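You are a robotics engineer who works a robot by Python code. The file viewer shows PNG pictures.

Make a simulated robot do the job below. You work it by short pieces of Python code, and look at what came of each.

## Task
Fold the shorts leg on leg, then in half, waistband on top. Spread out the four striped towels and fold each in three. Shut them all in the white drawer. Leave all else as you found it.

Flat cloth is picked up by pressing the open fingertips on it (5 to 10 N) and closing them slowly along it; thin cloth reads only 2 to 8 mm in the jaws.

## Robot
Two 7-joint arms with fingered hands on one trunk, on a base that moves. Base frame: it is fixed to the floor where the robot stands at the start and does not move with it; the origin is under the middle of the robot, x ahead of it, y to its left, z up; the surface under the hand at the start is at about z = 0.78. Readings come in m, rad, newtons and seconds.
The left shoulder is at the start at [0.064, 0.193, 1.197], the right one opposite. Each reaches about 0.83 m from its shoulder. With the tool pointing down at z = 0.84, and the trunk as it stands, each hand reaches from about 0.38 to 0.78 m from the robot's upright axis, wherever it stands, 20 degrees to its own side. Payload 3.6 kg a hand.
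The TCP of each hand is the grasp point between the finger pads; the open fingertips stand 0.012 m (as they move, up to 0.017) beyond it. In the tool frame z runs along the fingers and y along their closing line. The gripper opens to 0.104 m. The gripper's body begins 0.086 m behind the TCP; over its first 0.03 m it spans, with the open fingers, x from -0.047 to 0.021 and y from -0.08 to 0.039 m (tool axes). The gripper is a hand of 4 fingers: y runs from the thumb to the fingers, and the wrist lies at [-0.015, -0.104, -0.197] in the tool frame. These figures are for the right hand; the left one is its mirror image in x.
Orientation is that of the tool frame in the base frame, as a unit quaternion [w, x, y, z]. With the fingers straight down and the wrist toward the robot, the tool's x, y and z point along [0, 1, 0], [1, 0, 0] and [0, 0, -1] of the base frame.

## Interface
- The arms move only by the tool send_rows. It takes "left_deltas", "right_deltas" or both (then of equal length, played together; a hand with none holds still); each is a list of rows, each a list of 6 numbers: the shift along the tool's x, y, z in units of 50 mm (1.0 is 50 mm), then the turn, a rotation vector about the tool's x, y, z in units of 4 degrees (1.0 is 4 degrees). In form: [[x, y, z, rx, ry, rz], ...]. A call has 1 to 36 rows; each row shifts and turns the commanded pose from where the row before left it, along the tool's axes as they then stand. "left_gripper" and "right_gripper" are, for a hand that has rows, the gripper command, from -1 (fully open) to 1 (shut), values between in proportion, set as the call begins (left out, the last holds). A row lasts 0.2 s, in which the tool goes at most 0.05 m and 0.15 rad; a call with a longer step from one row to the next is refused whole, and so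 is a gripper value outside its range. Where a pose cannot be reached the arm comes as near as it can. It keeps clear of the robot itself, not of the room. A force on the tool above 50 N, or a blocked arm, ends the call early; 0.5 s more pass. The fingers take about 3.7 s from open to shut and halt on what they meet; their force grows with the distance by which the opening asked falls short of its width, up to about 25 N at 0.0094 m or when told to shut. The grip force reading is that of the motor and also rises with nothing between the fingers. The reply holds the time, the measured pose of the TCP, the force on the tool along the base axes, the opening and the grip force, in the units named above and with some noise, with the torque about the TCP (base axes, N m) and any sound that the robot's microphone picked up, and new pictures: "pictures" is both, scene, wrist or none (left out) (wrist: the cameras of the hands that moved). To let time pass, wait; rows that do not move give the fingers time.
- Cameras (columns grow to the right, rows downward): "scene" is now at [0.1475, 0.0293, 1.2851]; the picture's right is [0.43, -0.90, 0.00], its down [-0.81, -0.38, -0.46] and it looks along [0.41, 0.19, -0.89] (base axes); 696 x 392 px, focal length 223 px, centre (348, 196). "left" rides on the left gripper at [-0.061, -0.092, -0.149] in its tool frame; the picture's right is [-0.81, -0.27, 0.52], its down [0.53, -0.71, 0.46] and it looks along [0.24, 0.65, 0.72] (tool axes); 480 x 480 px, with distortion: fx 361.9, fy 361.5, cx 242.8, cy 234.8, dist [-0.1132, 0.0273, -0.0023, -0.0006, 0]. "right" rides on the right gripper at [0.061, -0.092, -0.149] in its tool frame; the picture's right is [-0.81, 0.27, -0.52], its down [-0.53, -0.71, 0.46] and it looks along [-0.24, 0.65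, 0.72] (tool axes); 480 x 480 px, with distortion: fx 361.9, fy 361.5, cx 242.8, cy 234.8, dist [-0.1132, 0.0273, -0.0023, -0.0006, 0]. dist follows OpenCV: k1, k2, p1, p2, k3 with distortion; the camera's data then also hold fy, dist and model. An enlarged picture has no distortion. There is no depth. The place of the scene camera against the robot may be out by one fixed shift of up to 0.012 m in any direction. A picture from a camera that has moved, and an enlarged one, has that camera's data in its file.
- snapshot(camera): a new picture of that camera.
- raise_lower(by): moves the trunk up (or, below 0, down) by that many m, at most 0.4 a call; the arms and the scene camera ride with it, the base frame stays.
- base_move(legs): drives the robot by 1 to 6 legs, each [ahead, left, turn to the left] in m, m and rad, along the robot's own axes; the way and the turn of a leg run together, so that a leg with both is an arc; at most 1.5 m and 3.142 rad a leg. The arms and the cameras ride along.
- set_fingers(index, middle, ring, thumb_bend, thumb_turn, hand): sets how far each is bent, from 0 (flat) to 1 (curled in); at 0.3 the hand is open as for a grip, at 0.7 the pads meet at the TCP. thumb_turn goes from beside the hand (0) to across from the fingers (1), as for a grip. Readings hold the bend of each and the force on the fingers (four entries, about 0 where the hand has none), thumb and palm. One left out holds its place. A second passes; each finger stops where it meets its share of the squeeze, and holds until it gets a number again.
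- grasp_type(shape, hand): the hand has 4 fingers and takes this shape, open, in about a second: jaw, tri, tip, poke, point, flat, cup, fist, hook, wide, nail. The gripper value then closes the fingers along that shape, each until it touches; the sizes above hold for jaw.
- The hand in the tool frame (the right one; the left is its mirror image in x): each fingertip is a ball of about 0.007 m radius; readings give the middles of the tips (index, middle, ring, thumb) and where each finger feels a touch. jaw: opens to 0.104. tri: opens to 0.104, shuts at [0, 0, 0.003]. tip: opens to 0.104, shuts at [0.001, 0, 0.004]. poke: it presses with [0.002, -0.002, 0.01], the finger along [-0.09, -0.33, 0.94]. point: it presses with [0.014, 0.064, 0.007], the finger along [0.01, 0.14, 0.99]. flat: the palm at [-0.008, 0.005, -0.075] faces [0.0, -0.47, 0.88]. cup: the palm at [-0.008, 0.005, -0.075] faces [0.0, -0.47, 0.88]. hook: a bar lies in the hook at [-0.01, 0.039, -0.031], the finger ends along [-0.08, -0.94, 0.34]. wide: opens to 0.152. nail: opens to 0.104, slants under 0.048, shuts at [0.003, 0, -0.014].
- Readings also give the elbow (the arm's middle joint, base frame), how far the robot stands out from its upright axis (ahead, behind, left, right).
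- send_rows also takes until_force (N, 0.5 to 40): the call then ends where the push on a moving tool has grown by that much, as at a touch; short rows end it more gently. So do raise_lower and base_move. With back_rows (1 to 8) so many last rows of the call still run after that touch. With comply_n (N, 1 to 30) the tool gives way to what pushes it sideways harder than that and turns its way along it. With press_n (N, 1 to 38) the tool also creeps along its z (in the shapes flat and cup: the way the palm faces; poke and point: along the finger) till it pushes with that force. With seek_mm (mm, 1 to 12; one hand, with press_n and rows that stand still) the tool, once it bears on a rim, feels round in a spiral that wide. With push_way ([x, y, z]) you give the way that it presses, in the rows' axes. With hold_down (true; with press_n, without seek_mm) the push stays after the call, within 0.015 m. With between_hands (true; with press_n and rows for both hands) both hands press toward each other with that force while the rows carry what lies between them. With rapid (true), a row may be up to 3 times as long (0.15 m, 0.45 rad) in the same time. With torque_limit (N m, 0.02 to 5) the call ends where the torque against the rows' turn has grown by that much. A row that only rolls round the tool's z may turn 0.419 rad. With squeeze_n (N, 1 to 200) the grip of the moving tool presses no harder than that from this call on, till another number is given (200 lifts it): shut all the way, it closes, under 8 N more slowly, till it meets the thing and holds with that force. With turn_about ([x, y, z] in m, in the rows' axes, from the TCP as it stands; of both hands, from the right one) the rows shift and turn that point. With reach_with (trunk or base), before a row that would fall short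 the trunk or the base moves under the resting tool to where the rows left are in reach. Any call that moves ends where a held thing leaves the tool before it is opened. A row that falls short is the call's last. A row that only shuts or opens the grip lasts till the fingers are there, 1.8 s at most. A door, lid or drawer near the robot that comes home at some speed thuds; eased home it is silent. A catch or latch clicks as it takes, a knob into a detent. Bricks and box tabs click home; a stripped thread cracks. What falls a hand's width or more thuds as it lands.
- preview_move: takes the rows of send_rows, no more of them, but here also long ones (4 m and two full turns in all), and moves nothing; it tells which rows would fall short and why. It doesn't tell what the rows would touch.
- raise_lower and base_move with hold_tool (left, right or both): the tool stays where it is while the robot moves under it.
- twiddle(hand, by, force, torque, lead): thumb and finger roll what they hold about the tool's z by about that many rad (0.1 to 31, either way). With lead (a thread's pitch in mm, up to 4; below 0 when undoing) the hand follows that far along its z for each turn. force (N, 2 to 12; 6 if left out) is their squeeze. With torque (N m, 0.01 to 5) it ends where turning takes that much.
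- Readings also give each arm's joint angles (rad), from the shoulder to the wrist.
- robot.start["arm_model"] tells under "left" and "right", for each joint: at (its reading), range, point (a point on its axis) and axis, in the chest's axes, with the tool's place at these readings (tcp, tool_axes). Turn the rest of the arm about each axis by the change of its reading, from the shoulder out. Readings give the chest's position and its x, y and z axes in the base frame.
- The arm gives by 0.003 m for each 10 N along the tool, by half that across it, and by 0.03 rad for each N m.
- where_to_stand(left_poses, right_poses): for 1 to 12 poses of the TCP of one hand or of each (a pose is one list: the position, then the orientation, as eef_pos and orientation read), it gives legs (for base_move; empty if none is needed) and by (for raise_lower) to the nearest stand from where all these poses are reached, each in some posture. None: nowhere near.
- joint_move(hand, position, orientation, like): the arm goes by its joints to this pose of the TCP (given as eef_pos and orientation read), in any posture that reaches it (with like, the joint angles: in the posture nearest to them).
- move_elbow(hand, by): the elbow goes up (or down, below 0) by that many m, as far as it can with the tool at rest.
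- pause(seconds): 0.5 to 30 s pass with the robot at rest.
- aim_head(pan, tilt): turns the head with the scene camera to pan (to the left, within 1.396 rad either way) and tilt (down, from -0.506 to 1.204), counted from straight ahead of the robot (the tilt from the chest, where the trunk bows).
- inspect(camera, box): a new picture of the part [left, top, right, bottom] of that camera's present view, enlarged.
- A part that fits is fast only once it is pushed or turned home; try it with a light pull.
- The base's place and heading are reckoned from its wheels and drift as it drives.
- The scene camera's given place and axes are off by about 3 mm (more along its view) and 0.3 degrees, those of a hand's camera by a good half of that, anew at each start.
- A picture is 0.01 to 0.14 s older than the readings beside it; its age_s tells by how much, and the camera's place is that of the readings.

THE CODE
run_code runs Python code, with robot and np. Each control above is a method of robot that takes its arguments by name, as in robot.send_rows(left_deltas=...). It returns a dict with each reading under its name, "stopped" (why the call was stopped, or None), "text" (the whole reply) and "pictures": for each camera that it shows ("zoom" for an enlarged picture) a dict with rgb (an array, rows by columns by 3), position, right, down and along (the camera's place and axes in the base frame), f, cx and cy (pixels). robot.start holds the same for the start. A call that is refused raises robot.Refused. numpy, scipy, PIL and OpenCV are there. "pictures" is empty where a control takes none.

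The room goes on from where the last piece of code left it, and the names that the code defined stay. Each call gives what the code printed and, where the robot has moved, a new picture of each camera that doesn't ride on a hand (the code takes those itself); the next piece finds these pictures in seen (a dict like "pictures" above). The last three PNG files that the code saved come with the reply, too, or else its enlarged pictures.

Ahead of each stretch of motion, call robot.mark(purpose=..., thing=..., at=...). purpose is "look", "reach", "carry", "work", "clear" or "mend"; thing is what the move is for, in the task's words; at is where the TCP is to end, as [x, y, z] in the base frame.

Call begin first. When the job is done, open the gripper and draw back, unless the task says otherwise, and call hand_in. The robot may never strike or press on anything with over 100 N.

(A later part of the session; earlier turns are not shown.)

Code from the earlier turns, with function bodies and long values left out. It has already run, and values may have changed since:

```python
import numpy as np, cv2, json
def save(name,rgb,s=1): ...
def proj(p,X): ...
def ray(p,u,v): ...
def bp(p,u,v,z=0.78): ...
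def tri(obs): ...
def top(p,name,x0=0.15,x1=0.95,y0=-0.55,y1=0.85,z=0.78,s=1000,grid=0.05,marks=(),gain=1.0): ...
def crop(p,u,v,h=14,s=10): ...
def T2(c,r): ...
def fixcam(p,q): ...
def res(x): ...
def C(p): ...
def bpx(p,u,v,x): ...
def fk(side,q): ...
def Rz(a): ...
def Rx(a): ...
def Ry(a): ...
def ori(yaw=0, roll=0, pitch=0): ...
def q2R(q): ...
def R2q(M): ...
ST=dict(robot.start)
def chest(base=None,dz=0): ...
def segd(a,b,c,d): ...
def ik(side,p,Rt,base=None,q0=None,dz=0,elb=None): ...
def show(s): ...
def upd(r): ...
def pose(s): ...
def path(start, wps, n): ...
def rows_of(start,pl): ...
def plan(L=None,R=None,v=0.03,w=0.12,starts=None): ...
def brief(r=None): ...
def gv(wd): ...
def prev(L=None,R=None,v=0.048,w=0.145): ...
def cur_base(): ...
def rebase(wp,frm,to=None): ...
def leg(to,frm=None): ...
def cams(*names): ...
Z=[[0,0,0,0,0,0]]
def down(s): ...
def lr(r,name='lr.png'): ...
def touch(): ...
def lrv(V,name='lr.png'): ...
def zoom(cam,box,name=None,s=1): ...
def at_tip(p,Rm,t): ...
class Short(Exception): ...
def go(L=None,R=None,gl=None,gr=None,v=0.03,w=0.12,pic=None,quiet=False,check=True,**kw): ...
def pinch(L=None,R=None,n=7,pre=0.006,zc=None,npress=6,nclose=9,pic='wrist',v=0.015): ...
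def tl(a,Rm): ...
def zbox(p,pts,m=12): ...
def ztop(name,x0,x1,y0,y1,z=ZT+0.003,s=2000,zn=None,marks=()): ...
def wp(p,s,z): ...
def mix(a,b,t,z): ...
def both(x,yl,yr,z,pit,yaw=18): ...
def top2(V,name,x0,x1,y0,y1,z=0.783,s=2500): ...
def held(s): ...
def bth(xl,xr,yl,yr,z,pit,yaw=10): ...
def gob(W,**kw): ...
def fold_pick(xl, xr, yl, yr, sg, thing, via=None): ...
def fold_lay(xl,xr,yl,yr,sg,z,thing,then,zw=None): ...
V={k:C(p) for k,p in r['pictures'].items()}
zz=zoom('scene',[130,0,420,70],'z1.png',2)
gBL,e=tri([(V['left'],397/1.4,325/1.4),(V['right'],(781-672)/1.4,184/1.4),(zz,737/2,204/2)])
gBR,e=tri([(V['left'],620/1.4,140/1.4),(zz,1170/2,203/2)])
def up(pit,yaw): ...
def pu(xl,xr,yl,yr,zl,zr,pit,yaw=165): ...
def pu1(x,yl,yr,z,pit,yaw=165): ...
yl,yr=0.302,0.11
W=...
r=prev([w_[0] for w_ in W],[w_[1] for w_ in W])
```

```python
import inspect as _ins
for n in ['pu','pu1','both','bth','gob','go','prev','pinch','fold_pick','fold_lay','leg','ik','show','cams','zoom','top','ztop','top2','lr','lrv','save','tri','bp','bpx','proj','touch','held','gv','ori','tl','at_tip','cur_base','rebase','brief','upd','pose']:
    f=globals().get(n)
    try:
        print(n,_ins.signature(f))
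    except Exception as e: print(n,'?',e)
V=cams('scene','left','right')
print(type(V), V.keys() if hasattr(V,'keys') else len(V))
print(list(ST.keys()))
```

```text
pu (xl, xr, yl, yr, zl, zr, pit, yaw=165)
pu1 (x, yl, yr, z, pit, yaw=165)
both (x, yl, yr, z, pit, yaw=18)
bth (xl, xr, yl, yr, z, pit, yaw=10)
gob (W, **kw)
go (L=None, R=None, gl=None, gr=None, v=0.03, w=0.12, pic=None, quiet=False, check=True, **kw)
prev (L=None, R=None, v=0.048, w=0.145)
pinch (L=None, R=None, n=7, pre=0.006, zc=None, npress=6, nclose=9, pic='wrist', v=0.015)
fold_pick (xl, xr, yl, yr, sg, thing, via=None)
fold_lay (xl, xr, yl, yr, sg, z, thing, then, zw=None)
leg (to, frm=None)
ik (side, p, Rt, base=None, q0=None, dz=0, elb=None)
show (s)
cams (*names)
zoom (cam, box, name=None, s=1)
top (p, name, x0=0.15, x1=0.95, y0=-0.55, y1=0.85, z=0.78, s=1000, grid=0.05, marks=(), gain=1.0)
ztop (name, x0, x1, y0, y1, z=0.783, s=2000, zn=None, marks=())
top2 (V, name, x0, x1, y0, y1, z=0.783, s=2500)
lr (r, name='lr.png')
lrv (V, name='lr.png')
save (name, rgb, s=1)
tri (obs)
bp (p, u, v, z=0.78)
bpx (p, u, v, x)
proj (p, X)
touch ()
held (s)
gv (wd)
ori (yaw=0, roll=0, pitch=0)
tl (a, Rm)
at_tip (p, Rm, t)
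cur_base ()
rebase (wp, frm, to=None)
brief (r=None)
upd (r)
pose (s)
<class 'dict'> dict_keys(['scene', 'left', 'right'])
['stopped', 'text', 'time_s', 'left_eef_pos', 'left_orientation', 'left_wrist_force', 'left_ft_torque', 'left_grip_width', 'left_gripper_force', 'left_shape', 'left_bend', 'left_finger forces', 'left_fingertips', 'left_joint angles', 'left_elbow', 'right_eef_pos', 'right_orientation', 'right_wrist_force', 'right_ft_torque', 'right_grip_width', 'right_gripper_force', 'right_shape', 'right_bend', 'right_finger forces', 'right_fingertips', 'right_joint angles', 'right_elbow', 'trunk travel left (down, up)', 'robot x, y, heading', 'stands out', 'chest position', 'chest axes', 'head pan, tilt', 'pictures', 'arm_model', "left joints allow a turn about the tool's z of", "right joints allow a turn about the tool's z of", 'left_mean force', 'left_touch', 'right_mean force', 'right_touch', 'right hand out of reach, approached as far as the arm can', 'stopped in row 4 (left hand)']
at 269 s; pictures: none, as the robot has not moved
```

```python
save('sc.png',V['scene']['rgb'],2)
lrv(V)
zoom('scene',[200,0,560,200],'z1.png')
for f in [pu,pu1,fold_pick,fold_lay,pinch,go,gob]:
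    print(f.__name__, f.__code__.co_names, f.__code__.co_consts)
```

```text
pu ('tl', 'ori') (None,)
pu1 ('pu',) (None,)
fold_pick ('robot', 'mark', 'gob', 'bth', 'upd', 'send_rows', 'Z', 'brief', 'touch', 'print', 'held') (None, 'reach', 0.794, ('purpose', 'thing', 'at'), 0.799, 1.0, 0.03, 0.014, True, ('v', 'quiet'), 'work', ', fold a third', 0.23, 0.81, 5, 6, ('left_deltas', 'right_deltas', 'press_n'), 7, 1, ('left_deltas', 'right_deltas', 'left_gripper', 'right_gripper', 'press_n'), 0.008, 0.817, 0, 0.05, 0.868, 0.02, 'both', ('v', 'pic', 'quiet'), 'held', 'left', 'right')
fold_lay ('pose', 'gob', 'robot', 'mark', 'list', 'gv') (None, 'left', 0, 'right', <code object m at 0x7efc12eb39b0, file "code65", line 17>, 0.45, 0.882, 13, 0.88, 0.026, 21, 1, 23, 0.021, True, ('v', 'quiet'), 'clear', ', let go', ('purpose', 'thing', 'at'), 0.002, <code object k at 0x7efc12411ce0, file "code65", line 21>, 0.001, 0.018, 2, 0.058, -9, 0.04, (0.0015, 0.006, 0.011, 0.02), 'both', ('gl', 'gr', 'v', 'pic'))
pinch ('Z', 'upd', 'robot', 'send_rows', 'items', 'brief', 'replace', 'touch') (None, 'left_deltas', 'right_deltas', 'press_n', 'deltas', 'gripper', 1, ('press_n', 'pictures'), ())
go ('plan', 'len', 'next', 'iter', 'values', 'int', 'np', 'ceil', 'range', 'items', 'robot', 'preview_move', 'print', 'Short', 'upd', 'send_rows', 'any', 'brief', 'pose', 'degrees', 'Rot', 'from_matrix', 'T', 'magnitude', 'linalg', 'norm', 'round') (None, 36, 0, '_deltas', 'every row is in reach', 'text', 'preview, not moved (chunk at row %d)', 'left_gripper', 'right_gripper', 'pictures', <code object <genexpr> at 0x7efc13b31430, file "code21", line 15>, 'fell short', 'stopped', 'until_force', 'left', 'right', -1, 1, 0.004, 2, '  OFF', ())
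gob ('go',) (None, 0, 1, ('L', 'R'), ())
at 269 s; pictures: sc.png, lr.png, z1.png
```

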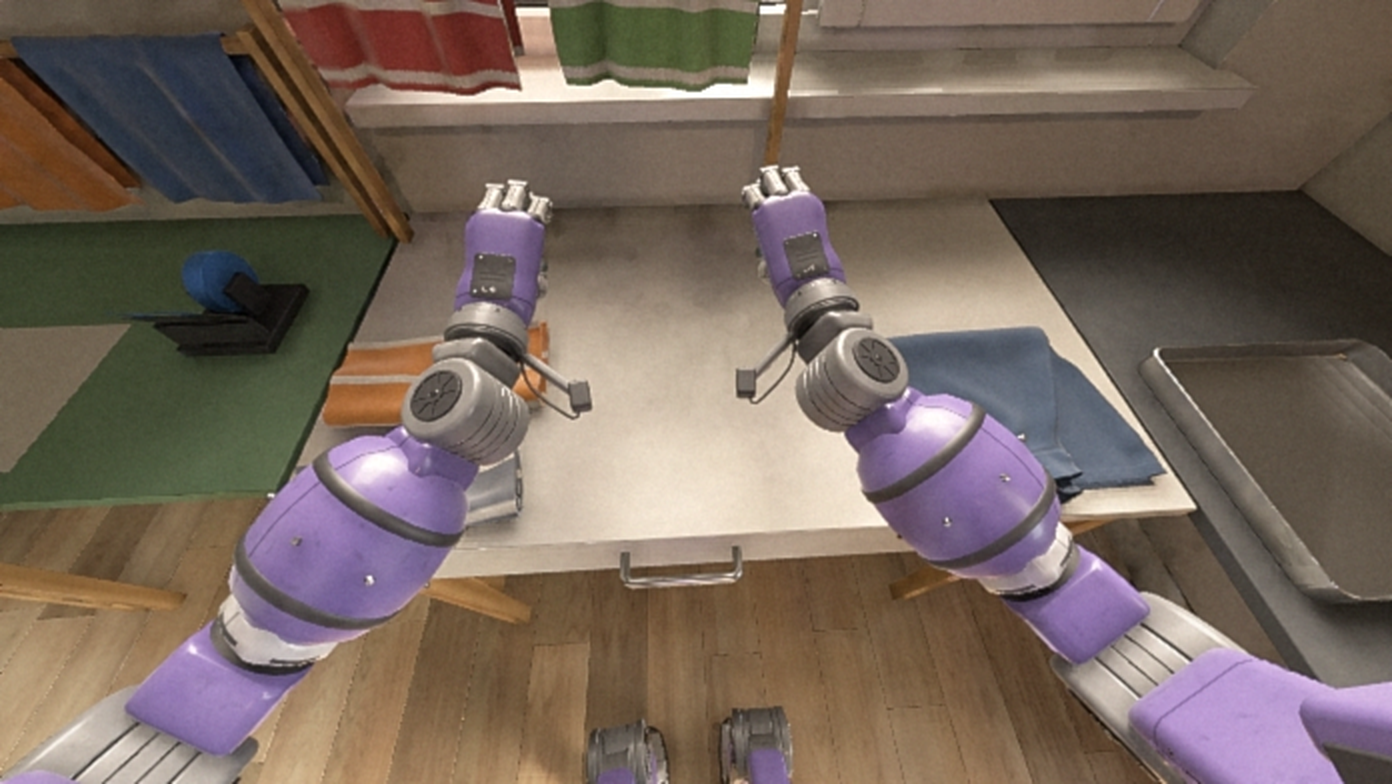

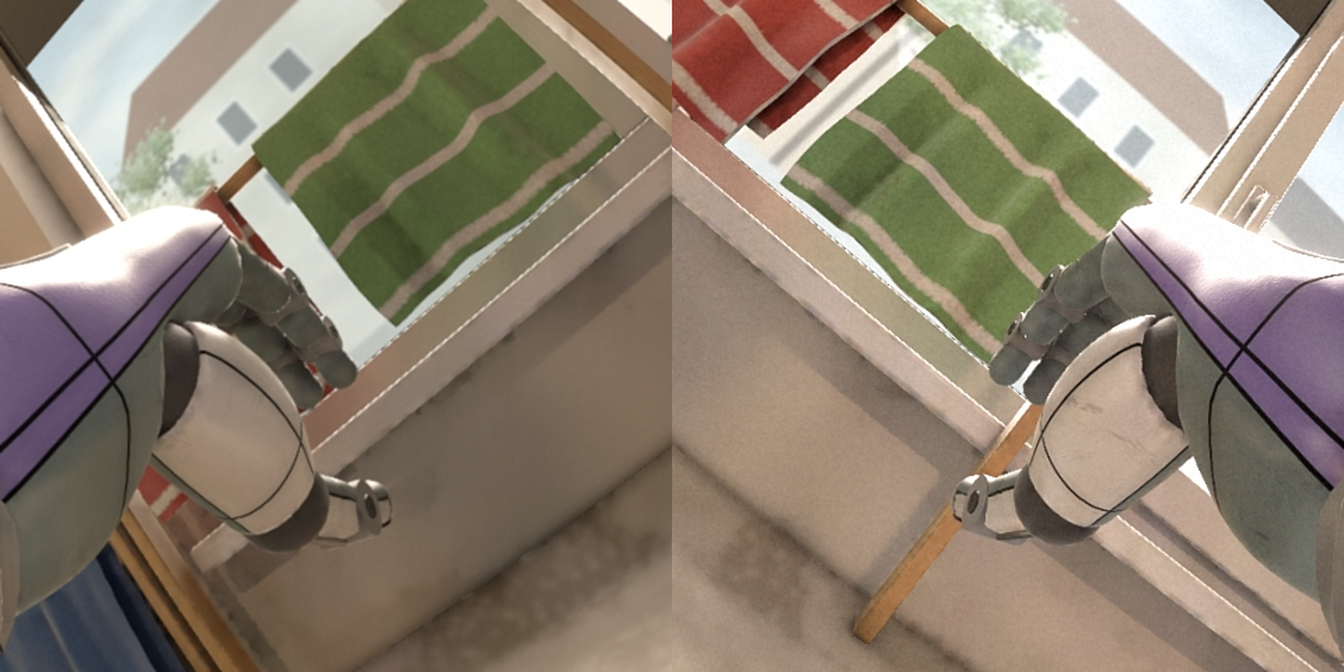

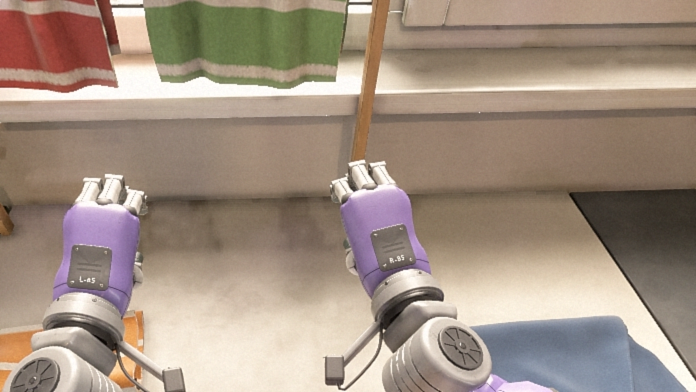

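```python
def shiftW(W,dx,dy):
    return [tuple((np.array(p)-np.array([dx,dy,0]),R) for p,R in w) for w in W]
yl,yr=0.302,0.11
W=[pu1(0.635,0.325,0.10,0.985,-90,60), pu1(0.685,0.315,0.105,1.0,-115,115), pu(0.75,0.746,yl,yr,1.005,1.002,-140), pu(0.798,0.794,yl,yr,1.009,1.0055,-140),
   pu(0.798,0.794,yl,yr,1.028,1.0245,-140), pu1(0.70,0.305,0.113,1.12,-125), pu1(0.63,0.32,0.128,1.28,-110), pu1(0.60,0.335,0.143,1.31,-105), pu1(0.755,0.335,0.143,1.25,-85), pu1(0.55,0.335,0.143,1.03,-80), pu1(0.345,0.335,0.143,0.815,-62)]
print(cur_base())
for dx,dy in [(0.032,-0.018),(0.04,-0.018)]:
    Ws=shiftW(W,dx,dy)
    r=prev([w[0] for w in Ws],[w[1] for w in Ws])
    print(dx,dy,r if r is None or isinstance(r,str) else r)
```

```text
(-0.0119, 0.2334, np.float64(-0.057295779513082325))
every row is in reach
left fingertips at the last pose, as now bent (base frame): [[0.304, 0.353, 0.789], [0.306, 0.337, 0.793], [0.304, 0.321, 0.798], [0.329, 0.361, 0.838]]
right fingertips at the last pose, as now bent (base frame): [[0.303, 0.163, 0.789], [0.305, 0.179, 0.793], [0.304, 0.196, 0.798], [0.328, 0.154, 0.838]]
0.032 -0.018 {'stopped': None, 'text': 'every row is in reach\nleft fingertips at the last pose, as now bent (base frame): [[0.304, 0.353, 0.789], [0.306, 0.337, 0.793], [0.304, 0.321, 0.798], [0.329, 0.361, 0.838]]\nright fingertips at the last pose, as now bent (base frame): [[0.303, 0.163, 0.789], [0.305, 0.179, 0.793], [0.304, 0.196, 0.798], [0.328, 0.154, 0.838]]', 'every row is in reach': '', 'left fingertips at the last pose, as now bent (base frame)': [[0.304, 0.353, 0.789], [0.306, 0.337, 0.793], [0.304, 0.321, 0.798], [0.329, 0.361, 0.838]], 'right fingertips at the last pose, as now bent (base frame)': [[0.303, 0.163, 0.789], [0.305, 0.179, 0.793], [0.304, 0.196, 0.798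], [0.328, 0.154, 0.838]], 'pictures': {}}
left hand would fall short: row 11 (row 11: joint 4 at its end (1 is at the shoulder); short by 0.144 m and 0.157 rad; another posture of the arm reaches the last pose; with reach_with the robot looks for a place from which the rows are in reach)
left fingertips at the last pose, as now bent (base frame): [[0.296, 0.353, 0.789], [0.298, 0.337, 0.793], [0.296, 0.321, 0.798], [0.321, 0.361, 0.838]]
right fingertips at the last pose, as now bent (base frame): [[0.295, 0.163, 0.789], [0.297, 0.179, 0.793], [0.295, 0.196, 0.798], [0.32, 0.154, 0.838]]
0.04 -0.018 {'stopped': None, 'text': 'left hand would fall short: row 11 (row 11: joint 4 at its end (1 is at the shoulder); short by 0.144 m and 0.157 rad; another posture of the arm reaches the last pose; with reach_with the robot looks for a place from which the rows are in reach)\nleft fingertips at the last pose, as now bent (base frame): [[0.296, 0.353, 0.789], [0.298, 0.337, 0.793], [0.296, 0.321, 0.798], [0.321, 0.361, 0.838]]\nright fingertips at the last pose, as now bent (base frame): [[0.295, 0.163, 0.789], [0.297, 0.179, 0.793], [0.295, 0.196, 0.798], [0.32, 0.154, 0.838]]', 'left hand would fall short': 'row 11 (row 11: joint 4 at its end (1 is at the shoulder); short by 0.144 m and 0.157 rad; another posture of the arm reaches the last pose; with reach_with the robot looks for a place from which the rows are in reach)', 'left fingertips at the last pose, as now bent (base frame)': [[0.296, 0.353, 0.789], [0.298, 0.337, 0.793], [0.296, 0.321, 0.798], [0.321, 0.361, 0.838]], 'right fingertips at the last pose, as now bent (base frame)': [[0.295, 0.163, 0.789], [0.297, 0.179, 0.793], [0.295, 0.196, 0.798], [0.32, 0.154, 0.838]], 'pictures': {}}
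at 269 s; pictures: scene
```

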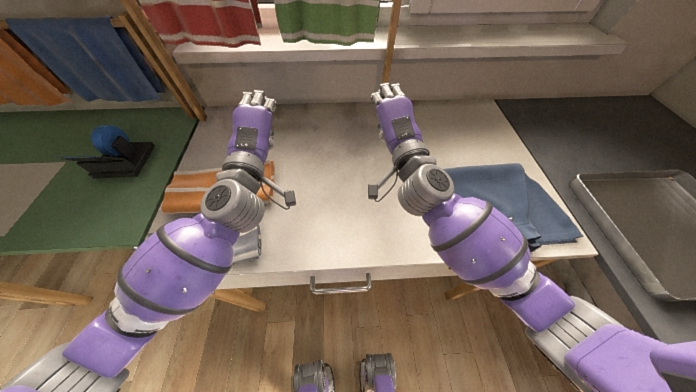

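```python
robot.mark(purpose='reach',thing='green striped towel',at=[0.798,0.302,1.028])
r=upd(robot.base_move(legs=[leg((0.021,0.215,0))]))
print(cur_base()); brief(r)
r=gob(W[:3],gl=gv(0.03),gr=gv(0.03),v=0.035,w=0.14,pic='both')
lr(r)
print(ST['left_fingertips'],ST['right_fingertips'])
```

```text
(0.0171, 0.2206, np.float64(0.17188733853924698))
L [0.6034 0.3321 0.9602] F [0.5, 0.8, 0.4] w 0.0376 gf 0.0 ff [0.0, 0.1, 0.0, 0.0, 0.0, 0.0] q [ 0.66  0.51 -0.62  1.99 -0.88 -0.66  1.16] el [0.163, 0.549, 0.926]
R [0.6041 0.0918 0.9597] F [-0.3, 0.0, 0.3] w 0.0388 gf 0.1 ff [0.0, 0.0, 0.0, 0.1, 0.0, 0.0] q [ 0.6   0.48 -0.53  1.99 -0.85 -0.56  1.1 ] el [0.15, -0.107, 0.92]
t 270.5 base [0.0171, 0.2206, 0.003] chest [0.0649, 0.2178, 1.2043] stopped None {}
L [0.7495 0.3023 1.0057] F [0.0, 1.1, 0.4] w 0.0288 gf 0.1 ff [0.1, 0.1, 0.1, 0.0, 0.1, 0.0] q [ 0.97 -0.07 -0.25  1.08 -2.68 -0.23 -0.23] el [0.263, 0.383, 0.941]
R [0.7456 0.1101 1.0028] F [0.1, 0.1, 0.2] w 0.0304 gf 0.0 ff [0.0, 0.1, 0.0, 0.0, 0.0, 0.0] q [ 0.95 -0.01 -0.26  1.12 -2.69 -0.22 -0.17] el [0.257, 0.035, 0.936]
t 275.7 base [0.0172, 0.2206, 0.003] chest [0.064, 0.2181, 1.2045] stopped None {"left joints allow a turn about the tool's z of": [0.873, -1.047], "right joints allow a turn about the tool's z of": [1.047, -1.047]}
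[[-0.0066, 0.0226, 0.0051], [0.0108, 0.0227, 0.0033], [0.0266, 0.0229, -0.0004], [0.0002, -0.023, 0.0031]] [[0.0059, 0.0219, 0.0036], [-0.0116, 0.0223, 0.0043], [-0.0277, 0.0234, 0.0], [0.0002, -0.023, 0.0031]]
at 276 s; pictures: scene, lr.png
```

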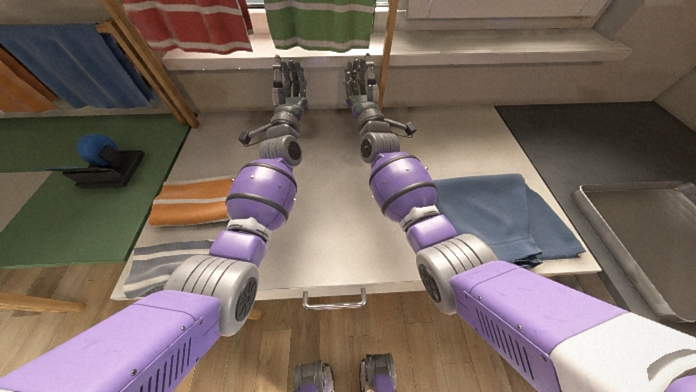

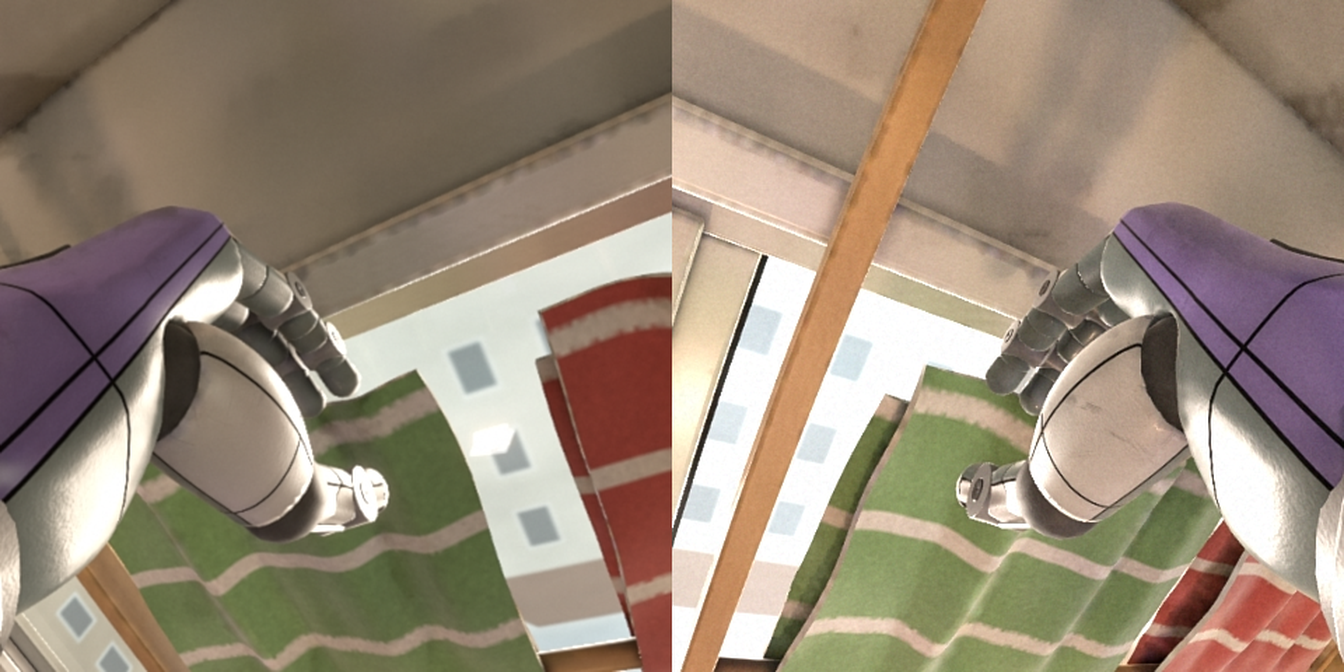

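```python
V2=cams('scene','left','right')
zs=zoom('scene',[240,0,400,90],'z1.png')
zl=zoom('left',[210,220,410,340],'z2.png')
zr=zoom('right',[120,220,280,340],'z3.png')
print('BL',tri([(V2['left'],298,264),(V['left'],283,232)]))
print('BR',tri([(V2['right'],182,262),(V['left'],445,103)]))
print('red BR',tri([(V2['left'],386,222),(V['right'],40,101)]))
for n,P in [('BL',(0.804,0.321,1.0126)),('BR',(0.797,0.0905,1.008))]:
    print(n,[np.round(proj(V2[c],P),1) for c in ['scene','left','right']])
print(zs['rgb'].shape,zl['rgb'].shape,zr['rgb'].shape)
```

```text
BL (array([0.7977, 0.3195, 1.012 ]), [0.0016, 0.0016])
BR (array([0.7965, 0.0915, 1.0071]), [0.0027, 0.0027])
red BR (array([0.806 , 0.3751, 1.0081]), [0.0018, 0.0018])
BL [array([[276.2,  49. ]]), array([[304.1, 261.5]]), array([[413. , 334.9]])]
BR [array([[369. ,  48.6]]), array([[ 58.9, 337.1]]), array([[182.3, 258.8]])]
(392, 696, 3) (480, 480, 3) (480, 480, 3)
at 276 s; pictures: z1.png, z2.png, z3.png
```

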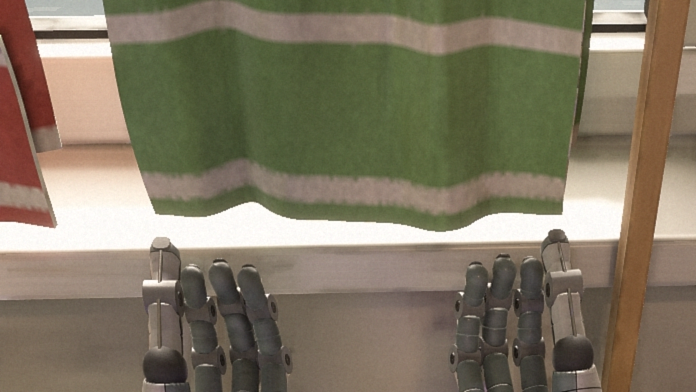

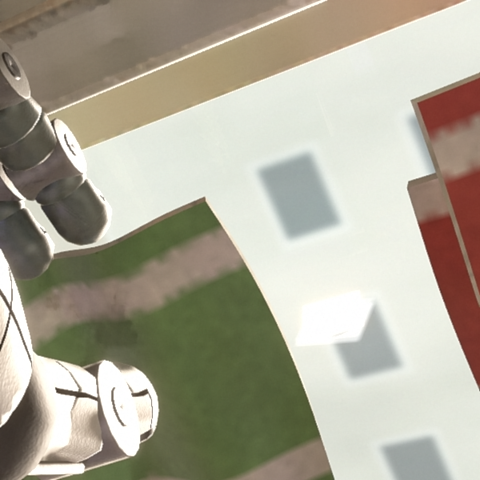

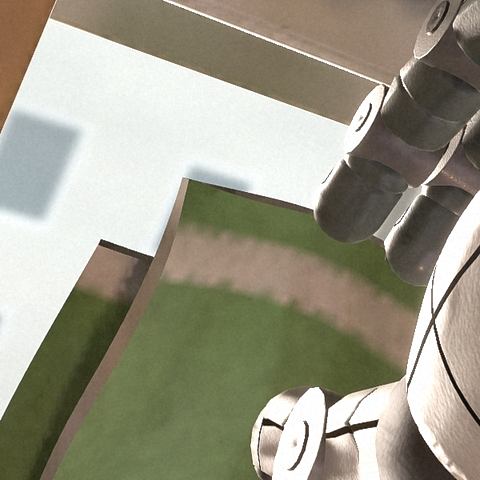

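```python
print('BL',tri([(zs,156,213),(zl,205,198)]))
print('BR',tri([(zs,563,214),(zr,185,178)]))
print('backBR',tri([(zs,582,123),(zr,101,240)]))
print('redBR',tri([(zs,55,227),(zl,413,101)]),'red back',tri([(zs,61,149),(zl,408,182)]))
for u,v in [(200,218),(230,210),(252,202),(280,216),(440,231),(490,213),(520,214),(545,214)]:
    print(u,v,np.round(bp(zs,u,v,1.011 if u<350 else 1.008),4))
for w in W[3:5]:
    for s,(p,R) in zip(['left','right'],w):
        print(s,[np.round(p+R@np.array(t),4).tolist() for t in ST[s+'_fingertips']])
```

```text
BL (array([0.8013, 0.3194, 1.0128]), [0.0022, 0.0022])
BR (array([0.7945, 0.0894, 1.0081]), [0.0004, 0.0004])
backBR (array([0.8211, 0.0813, 1.0408]), [0.004, 0.004])
redBR (array([0.804 , 0.3767, 1.0069]), [0.0029, 0.0029]) red back (array([0.8269, 0.3665, 1.0361]), [0.0026, 0.0026])
200 218 [0.8004 0.2974 1.011 ]
230 210 [0.8084 0.2808 1.011 ]
252 202 [0.8171 0.2684 1.011 ]
280 216 [0.7988 0.2523 1.011 ]
440 231 [0.7802 0.1626 1.008 ]
490 213 [0.7989 0.1319 1.008 ]
520 214 [0.7962 0.1147 1.008 ]
545 214 [0.795  0.1002 1.008 ]
left [[0.8193, 0.3025, 0.9978], [0.8148, 0.2857, 0.9992], [0.8094, 0.2704, 0.9989], [0.7829, 0.3078, 1.0257]]
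right [[0.8137, 0.11, 0.9937], [0.811, 0.127, 0.9969], [0.8058, 0.1428, 0.9956], [0.779, 0.1039, 1.0221]]
left [[0.8193, 0.3025, 1.0168], [0.8148, 0.2857, 1.0182], [0.8094, 0.2704, 1.0179], [0.7829, 0.3078, 1.0447]]
right [[0.8137, 0.11, 1.0127], [0.811, 0.127, 1.0159], [0.8058, 0.1428, 1.0146], [0.779, 0.1039, 1.0411]]
at 276 s; pictures: none, as the robot has not moved
```

```python
RL=Rz(10)@tl(-140,ori(-165)); RR=tl(-140,ori(165))
print(np.allclose(W[3][0][1],tl(-140,ori(-165))), np.allclose(W[3][1][1],RR))
Wg=[((np.array([0.802,0.303,1.009]),RL),(np.array([0.795,0.108,1.0045]),RR)),
    ((np.array([0.801,0.303,1.029]),RL),(np.array([0.794,0.108,1.025]),RR))]
for w in Wg:
    for s,(p,R) in zip(['left','right'],w):
        print(s,[np.round(p+R@np.array(t),4).tolist() for t in ST[s+'_fingertips']])
_=prev([w[0] for w in Wg],[w[1] for w in Wg])
```

```text
True True
left [[0.8229, 0.3072, 0.9978], [0.8214, 0.2899, 0.9992], [0.8187, 0.2738, 0.9989], [0.7862, 0.3061, 1.0257]]
right [[0.8147, 0.108, 0.9927], [0.812, 0.125, 0.9959], [0.8068, 0.1408, 0.9946], [0.78, 0.1019, 1.0211]]
left [[0.8219, 0.3072, 1.0178], [0.8204, 0.2899, 1.0192], [0.8177, 0.2738, 1.0189], [0.7852, 0.3061, 1.0457]]
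right [[0.8137, 0.108, 1.0132], [0.811, 0.125, 1.0164], [0.8058, 0.1408, 1.0151], [0.779, 0.1019, 1.0416]]
every row is in reach
left fingertips at the last pose, as now bent (base frame): [[0.82, 0.307, 1.017], [0.821, 0.29, 1.02], [0.818, 0.273, 1.019], [0.785, 0.306, 1.046]]
right fingertips at the last pose, as now bent (base frame): [[0.814, 0.108, 1.013], [0.81, 0.125, 1.016], [0.805, 0.141, 1.015], [0.779, 0.102, 1.041]]
at 276 s; pictures: scene
```

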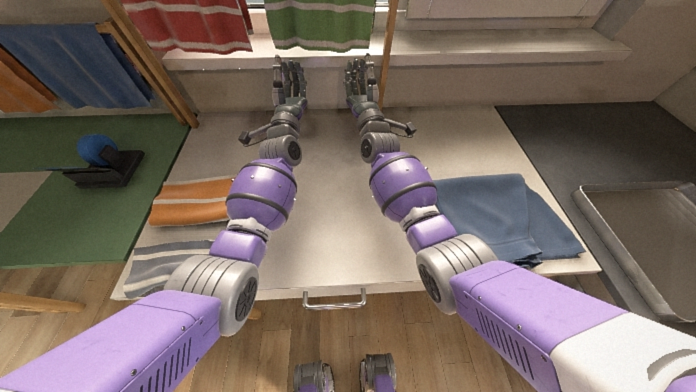

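```python
Wg[1]=((np.array([0.801,0.303,1.028]),RL),(np.array([0.794,0.108,1.0235]),RR))
r=gob(Wg,v=0.014,pic='both')
lr(r); print(touch())
zs=zoom('scene',[240,0,400,90],'z1.png')
```

```text
L [0.8011 0.3031 1.0274] F [-0.1, 0.9, 0.3] w 0.0288 gf 0.1 ff [0.1, 0.0, 0.1, 0.0, 0.0, 0.0] q [ 1.24 -0.14 -0.28  0.68 -2.29 -0.44 -0.6 ] el [0.321, 0.358, 0.999]
R [0.7935 0.1083 1.0231] F [-0.3, 0.1, -0.1] w 0.0304 gf 0.0 ff [0.0, 0.1, 0.0, 0.0, 0.1, 0.0] q [ 1.18  0.05 -0.44  0.86 -2.4  -0.31 -0.26] el [0.309, 0.023, 0.979]
t 277.4 base [0.0172, 0.2206, 0.003] chest [0.0644, 0.218, 1.2039] stopped None {"left joints allow a turn about the tool's z of": [0.349, -0.698], "right joints allow a turn about the tool's z of": [0.698, -0.698]}
left ff [0.1, 0.0, 0.1, 0.0, 0.0, 0.0] tips [[-0.0066, 0.0226, 0.0051], [0.011, 0.0217, 0.0037], [0.0266, 0.0229, -0.0004], [0.0002, -0.023, 0.0031]]
right ff [0.0, 0.1, 0.0, 0.0, 0.1, 0.0] tips [[0.0059, 0.0219, 0.0036], [-0.0116, 0.0223, 0.0043], [-0.0277, 0.0234, 0.0], [0.0002, -0.023, 0.0031]]
None
at 277 s; pictures: scene, lr.png, z1.png
```

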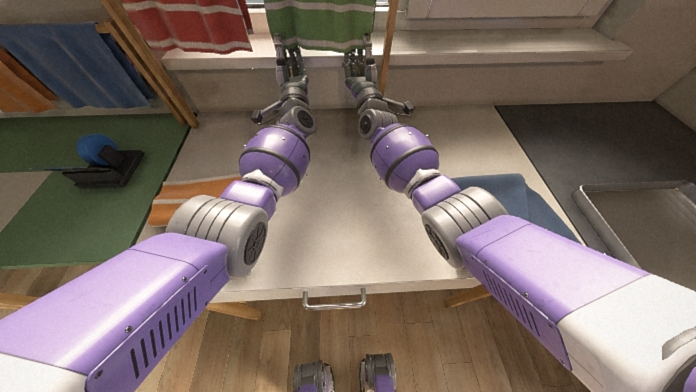

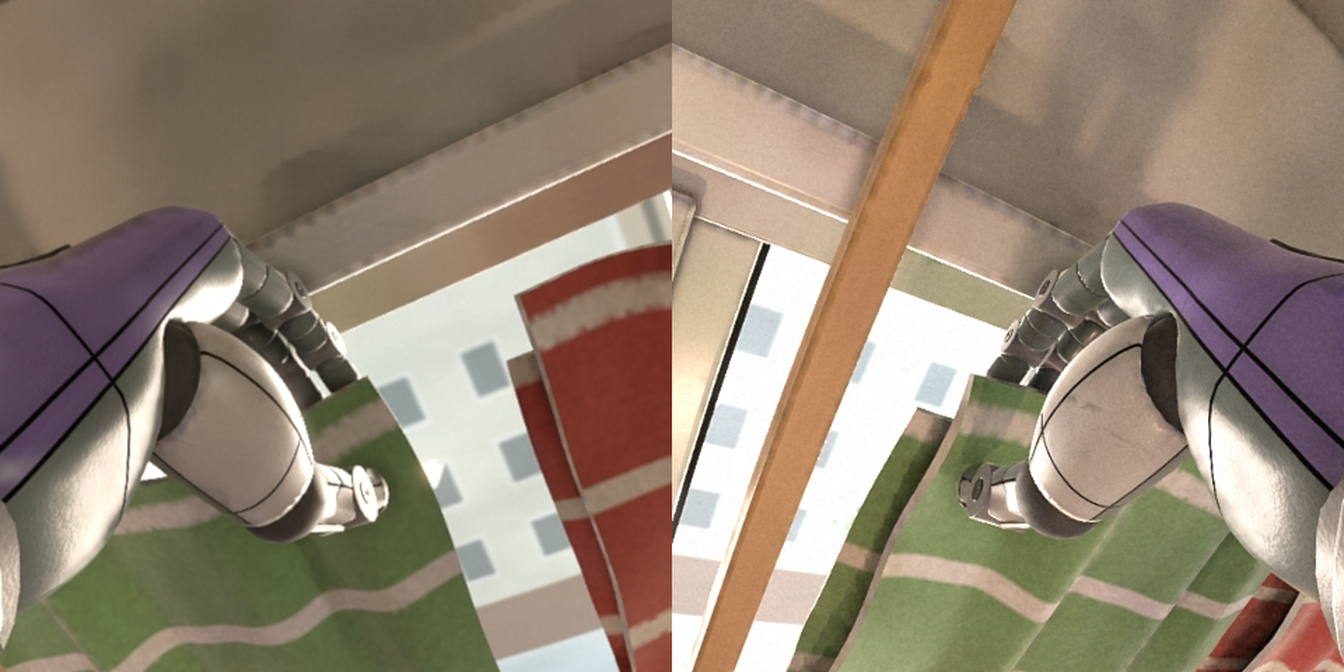

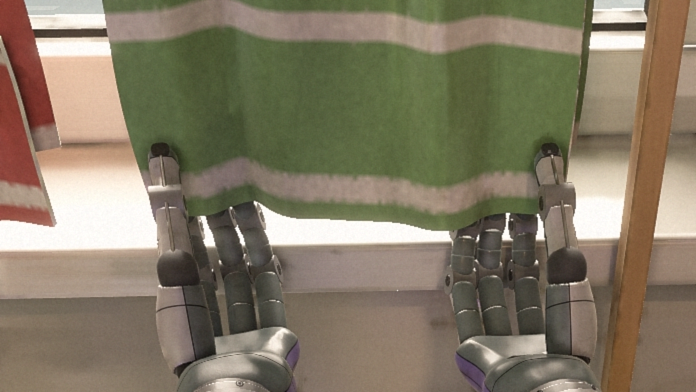

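```python
r=upd(robot.send_rows(left_deltas=Z*2,right_deltas=Z*2,left_gripper=1,right_gripper=1,pictures='none')); brief(r); touch()
for xe,ze,pe in [(0.52,1.33,-105),(0.50,1.31,-105),(0.48,1.30,-110),(0.46,1.30,-115),(0.52,1.40,-115)]:
    Wp=[pu1(0.72,0.312,0.112,1.045,-135),pu1(0.635,0.322,0.117,1.11,-122),pu1(0.57,0.333,0.126,1.21,-110),pu1(xe,0.342,0.135,ze,pe)]
    print(xe,ze,pe); _=prev([w[0] for w in Wp],[w[1] for w in Wp])
```

```text
L [0.8008 0.3032 1.0273] F [0.1, 1.1, 0.2] w 0.0 gf 24.9 ff [0.0, 0.0, 0.1, 0.0, 0.0, 0.0] q [ 1.24 -0.14 -0.28  0.69 -2.29 -0.44 -0.6 ] el [0.321, 0.358, 0.999]
R [0.7938 0.1083 1.0232] F [-0.1, 0.0, -0.2] w 0.0 gf 25.6 ff [0.1, 0.0, 0.0, 0.0, 0.0, 0.1] q [ 1.18  0.05 -0.44  0.86 -2.4  -0.32 -0.26] el [0.31, 0.023, 0.98]
t 279.8 base [0.0172, 0.2206, 0.003] chest [0.0644, 0.218, 1.2039] stopped None {'left_mean force': [0.01, 1.07, 0.21], 'right_mean force': [-0.27, 0.0, -0.14], "left joints allow a turn about the tool's z of": [0.349, -0.698], "right joints allow a turn about the tool's z of": [0.698, -0.698]}
left ff [0.0, 0.0, 0.1, 0.0, 0.0, 0.0] tips [[-0.0071, 0.0057, 0.0052], [0.0118, 0.002, 0.0049], [0.027, 0.0003, 0.0007], [0.0005, -0.0101, 0.0038]]
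right ff [0.1, 0.0, 0.0, 0.0, 0.0, 0.1] tips [[0.0064, 0.0049, 0.0057], [-0.0126, 0.0005, 0.0046], [-0.0279, -0.001, 0.0001], [0.0006, -0.0104, 0.0039]]
0.52 1.33 -105
right hand would fall short: row 4 (row 4: the arm would meet the robot's body; short by 0.012 m and 0.0 rad; the last pose is in reach with the trunk moved by 0.05 m; with reach_with the robot looks for a place from which the rows are in reach)
left fingertips at the last pose, as now bent (base frame): [[0.526, 0.347, 1.325], [0.524, 0.33, 1.333], [0.519, 0.315, 1.337], [0.521, 0.344, 1.341]]
right fingertips at the last pose, as now bent (base frame): [[0.527, 0.131, 1.326], [0.524, 0.148, 1.334], [0.519, 0.162, 1.339], [0.521, 0.133, 1.341]]
0.5 1.31 -105
right hand would fall short: row 4 (row 4: the arm would meet the robot's body; short by 0.005 m and 0.0 rad; the last pose is in reach with the trunk moved by 0.05 m; with reach_with the robot looks for a place from which the rows are in reach)
left fingertips at the last pose, as now bent (base frame): [[0.506, 0.347, 1.305], [0.504, 0.33, 1.312], [0.499, 0.315, 1.317], [0.501, 0.344, 1.321]]
right fingertips at the last pose, as now bent (base frame): [[0.507, 0.131, 1.306], [0.504, 0.148, 1.314], [0.499, 0.162, 1.319], [0.501, 0.132, 1.321]]
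0.48 1.3 -110
left hand would fall short: row 4 (row 4: joint 4 at its end (1 is at the shoulder); short by 0.05 m and 0.0 rad; the last pose is in reach with the trunk moved by -0.05 m; with reach_with the robot looks for a place from which the rows are in reach)
left fingertips at the last pose, as now bent (base frame): [[0.487, 0.347, 1.296], [0.484, 0.33, 1.303], [0.478, 0.315, 1.307], [0.48, 0.344, 1.311]]
right fingertips at the last pose, as now bent (base frame): [[0.488, 0.13, 1.297], [0.484, 0.148, 1.304], [0.478, 0.162, 1.309], [0.48, 0.132, 1.311]]
0.46 1.3 -115
left hand would fall short: row 4 (row 4: joint 4 at its end (1 is at the shoulder); short by 0.087 m and 0.052 rad; the last pose is in reach with the trunk moved by -0.1 m; with reach_with the robot looks for a place from which the rows are in reach)
right hand would fall short: row 4 (row 4: joint 4 at its end (1 is at the shoulder); short by 0.064 m and 0.052 rad; the last pose is in reach with the trunk moved by -0.25 m; with reach_with the robot looks for a place from which the rows are in reach)
left fingertips at the last pose, as now bent (base frame): [[0.467, 0.347, 1.296], [0.464, 0.33, 1.303], [0.458, 0.315, 1.307], [0.459, 0.344, 1.311]]
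right fingertips at the last pose, as now bent (base frame): [[0.468, 0.13, 1.297], [0.463, 0.148, 1.305], [0.457, 0.162, 1.308], [0.459, 0.132, 1.311]]
0.52 1.4 -115
right hand would fall short: row 4 (row 4: the arm would meet the robot's body; short by 0.048 m and 0.017 rad; the last pose is in reach with the trunk moved by 0.05 m; with reach_with the robot looks for a place from which the rows are in reach)
left fingertips at the last pose, as now bent (base frame): [[0.527, 0.346, 1.396], [0.524, 0.33, 1.403], [0.517, 0.315, 1.407], [0.519, 0.344, 1.411]]
right fingertips at the last pose, as now bent (base frame): [[0.528, 0.131, 1.397], [0.524, 0.148, 1.405], [0.517, 0.162, 1.408], [0.52, 0.133, 1.411]]
at 280 s; pictures: scene
```

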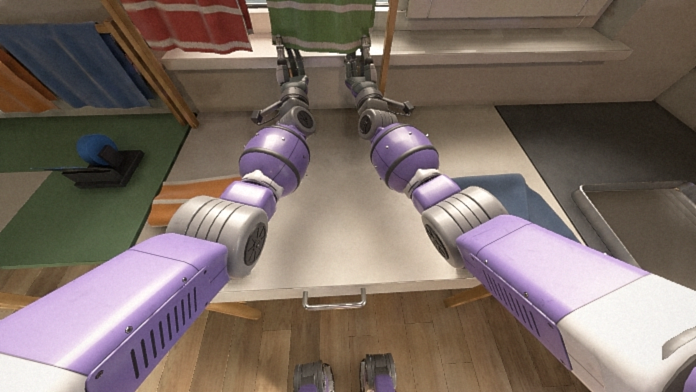

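```python
print(held('left'),held('right'))
for xe,ze,pe in [(0.66,1.56,-135),(0.63,1.54,-125),(0.68,1.58,-130)]:
    Wp=[pu1(0.715,0.312,0.112,1.055,-135),pu1(0.655,0.32,0.115,1.14,-125),pu1(0.635,0.325,0.118,1.27,-120),pu1(xe,0.33,0.123,ze,pe),
        pu1(0.72,0.338,0.131,1.38,-105),pu1(0.765,0.342,0.135,1.21,-85), pu1(0.55,0.342,0.135,1.02,-80), pu1(0.355,0.342,0.135,0.815,-62)]
    print(xe,ze,pe); _=prev([w[0] for w in Wp],[w[1] for w in Wp])
```

```text
True True
0.66 1.56 -135
every row is in reach
left fingertips at the last pose, as now bent (base frame): [[0.357, 0.349, 0.807], [0.36, 0.332, 0.814], [0.36, 0.317, 0.821], [0.364, 0.346, 0.822]]
right fingertips at the last pose, as now bent (base frame): [[0.356, 0.129, 0.808], [0.359, 0.146, 0.816], [0.358, 0.16, 0.823], [0.362, 0.131, 0.823]]
0.63 1.54 -125
every row is in reach
left fingertips at the last pose, as now bent (base frame): [[0.357, 0.349, 0.807], [0.36, 0.332, 0.814], [0.36, 0.317, 0.821], [0.363, 0.346, 0.822]]
right fingertips at the last pose, as now bent (base frame): [[0.356, 0.129, 0.808], [0.359, 0.146, 0.817], [0.358, 0.16, 0.824], [0.362, 0.131, 0.823]]
0.68 1.58 -130
every row is in reach
left fingertips at the last pose, as now bent (base frame): [[0.357, 0.349, 0.807], [0.36, 0.332, 0.814], [0.36, 0.317, 0.821], [0.364, 0.346, 0.822]]
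right fingertips at the last pose, as now bent (base frame): [[0.356, 0.129, 0.808], [0.359, 0.146, 0.817], [0.358, 0.16, 0.823], [0.362, 0.131, 0.823]]
at 280 s; pictures: scene
```

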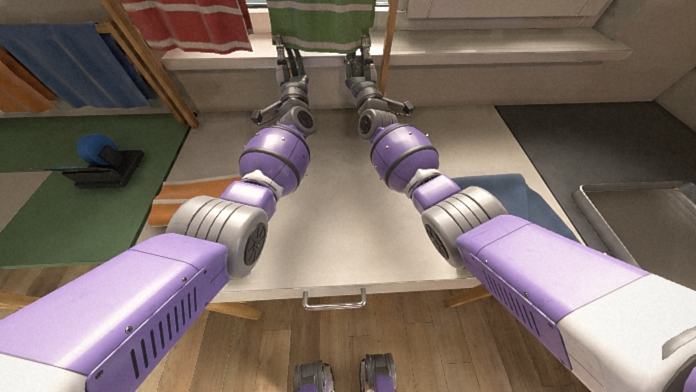

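```python
robot.mark(purpose='carry',thing='green striped towel, off the rail',at=[0.65,0.33,1.56])
Wp=[pu1(0.715,0.31,0.11,1.055,-135),pu1(0.655,0.318,0.113,1.14,-127),pu1(0.63,0.323,0.116,1.27,-122),pu1(0.65,0.328,0.121,1.56,-130)]
r=gob(Wp,v=0.035,pic='both')
lr(r); print(held('left'),held('right'))
```

```text
L [0.6494 0.3263 1.5603] F [0.0, 1.1, 0.1] w 0.0 gf 25.2 ff [0.0, 0.0, 0.1, 0.1, 0.0, 0.1] q [ 2.21  0.32 -0.66  1.51  0.47 -1.32 -2.35] el [0.374, 0.493, 1.274]
R [0.6516 0.1226 1.5597] F [-0.4, 0.1, -0.3] w 0.0 gf 25.6 ff [0.0, 0.0, 0.0, 0.0, 0.1, 0.0] q [ 2.2   0.26 -0.64  1.49  0.42 -1.34 -2.37] el [0.379, -0.039, 1.273]
t 286.4 base [0.0172, 0.2206, 0.003] chest [0.0644, 0.218, 1.2044] stopped None {"left joints allow a turn about the tool's z of": [2.618, -3.142], "right joints allow a turn about the tool's z of": [2.967, -2.618]}
True True
at 287 s; pictures: scene, lr.png
```

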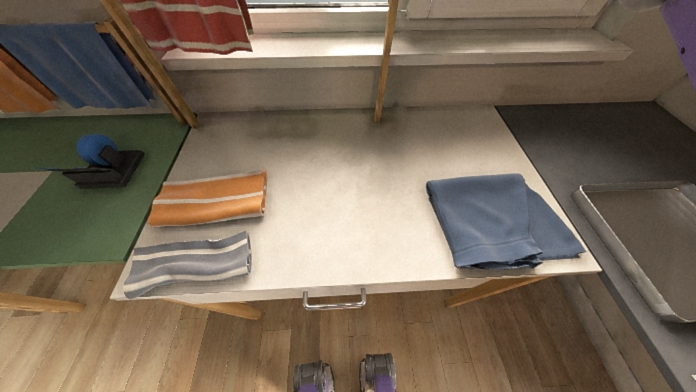

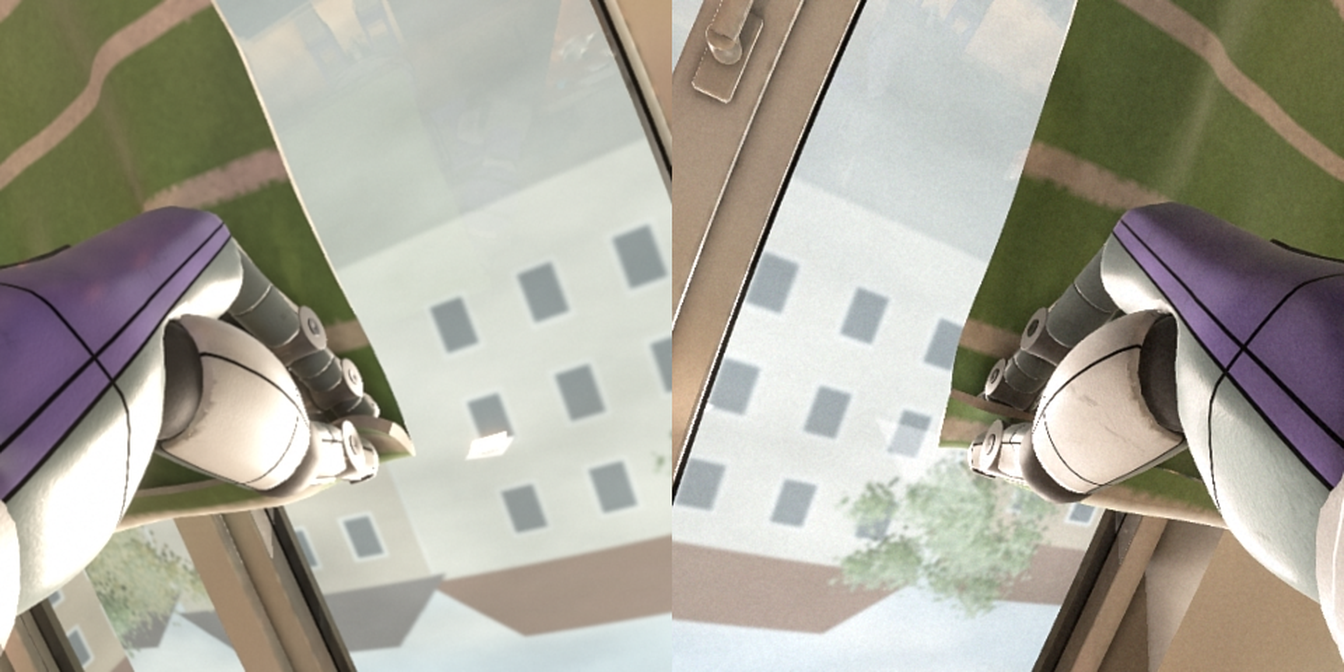

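```python
robot.mark(purpose='look',thing='green striped towel, tail',at=[0.65,0.326,1.56])
r=upd(robot.aim_head(pan=0.0,tilt=0.7))
V=cams('scene'); save('sc.png',V['scene']['rgb'],2)
```

```text
at 290 s; pictures: scene, sc.png
```

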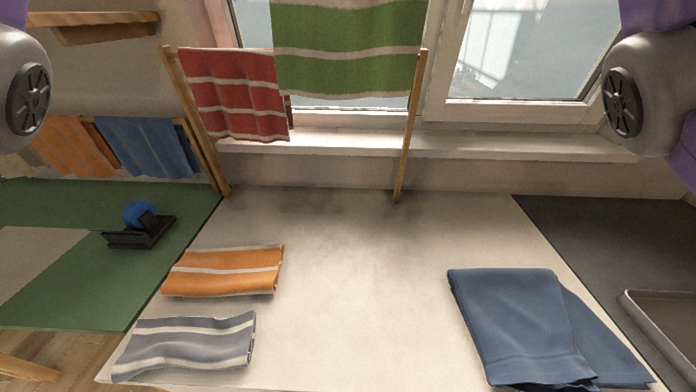

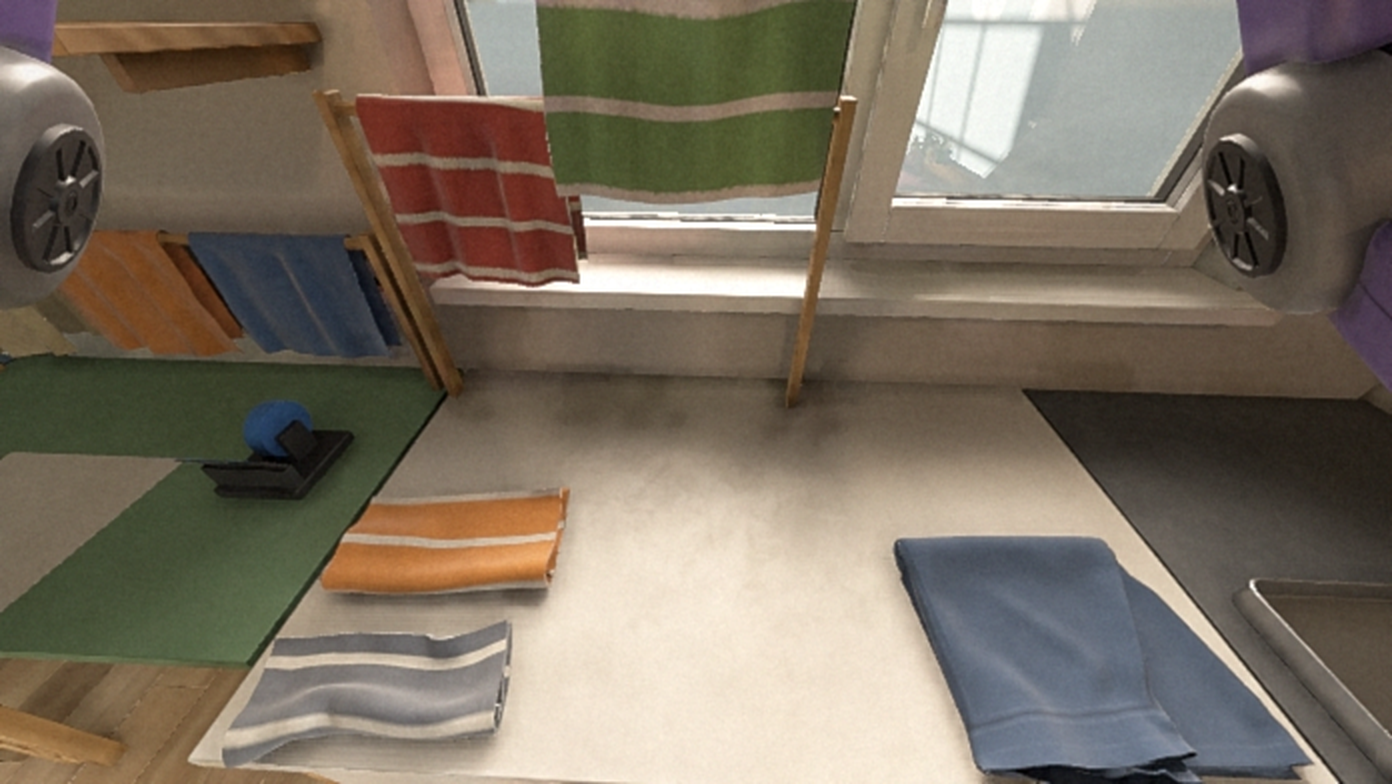

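```python
for x in (0.66,0.675,0.69):
    print(x,[np.round(bpx(V['scene'],u/2,v/2,x),3).tolist() for u,v in [(557,195),(680,203),(820,194)]])
Wl=[pu1(0.71,0.338,0.131,1.38,-105),pu1(0.76,0.342,0.135,1.20,-85), pu1(0.55,0.342,0.135,1.01,-80), pu1(0.355,0.342,0.135,0.815,-62)]
_=prev([w[0] for w in Wl],[w[1] for w in Wl])
for j,d in enumerate(robot.start['arm_model']['left']['joints'] if 'joints' in robot.start['arm_model']['left'] else []): print(j,d['range'])
```

```text
0.66 [[0.66, 0.347, 1.174], [0.66, 0.229, 1.167], [0.66, 0.094, 1.176]]
0.675 [[0.675, 0.352, 1.169], [0.675, 0.23, 1.162], [0.675, 0.09, 1.172]]
0.69 [[0.69, 0.356, 1.165], [0.69, 0.23, 1.158], [0.69, 0.086, 1.167]]
every row is in reach
left fingertips at the last pose, as now bent (base frame): [[0.357, 0.347, 0.807], [0.361, 0.331, 0.813], [0.36, 0.316, 0.821], [0.364, 0.345, 0.822]]
right fingertips at the last pose, as now bent (base frame): [[0.358, 0.132, 0.806], [0.362, 0.149, 0.815], [0.362, 0.163, 0.821], [0.364, 0.133, 0.821]]
at 292 s; pictures: scene
```

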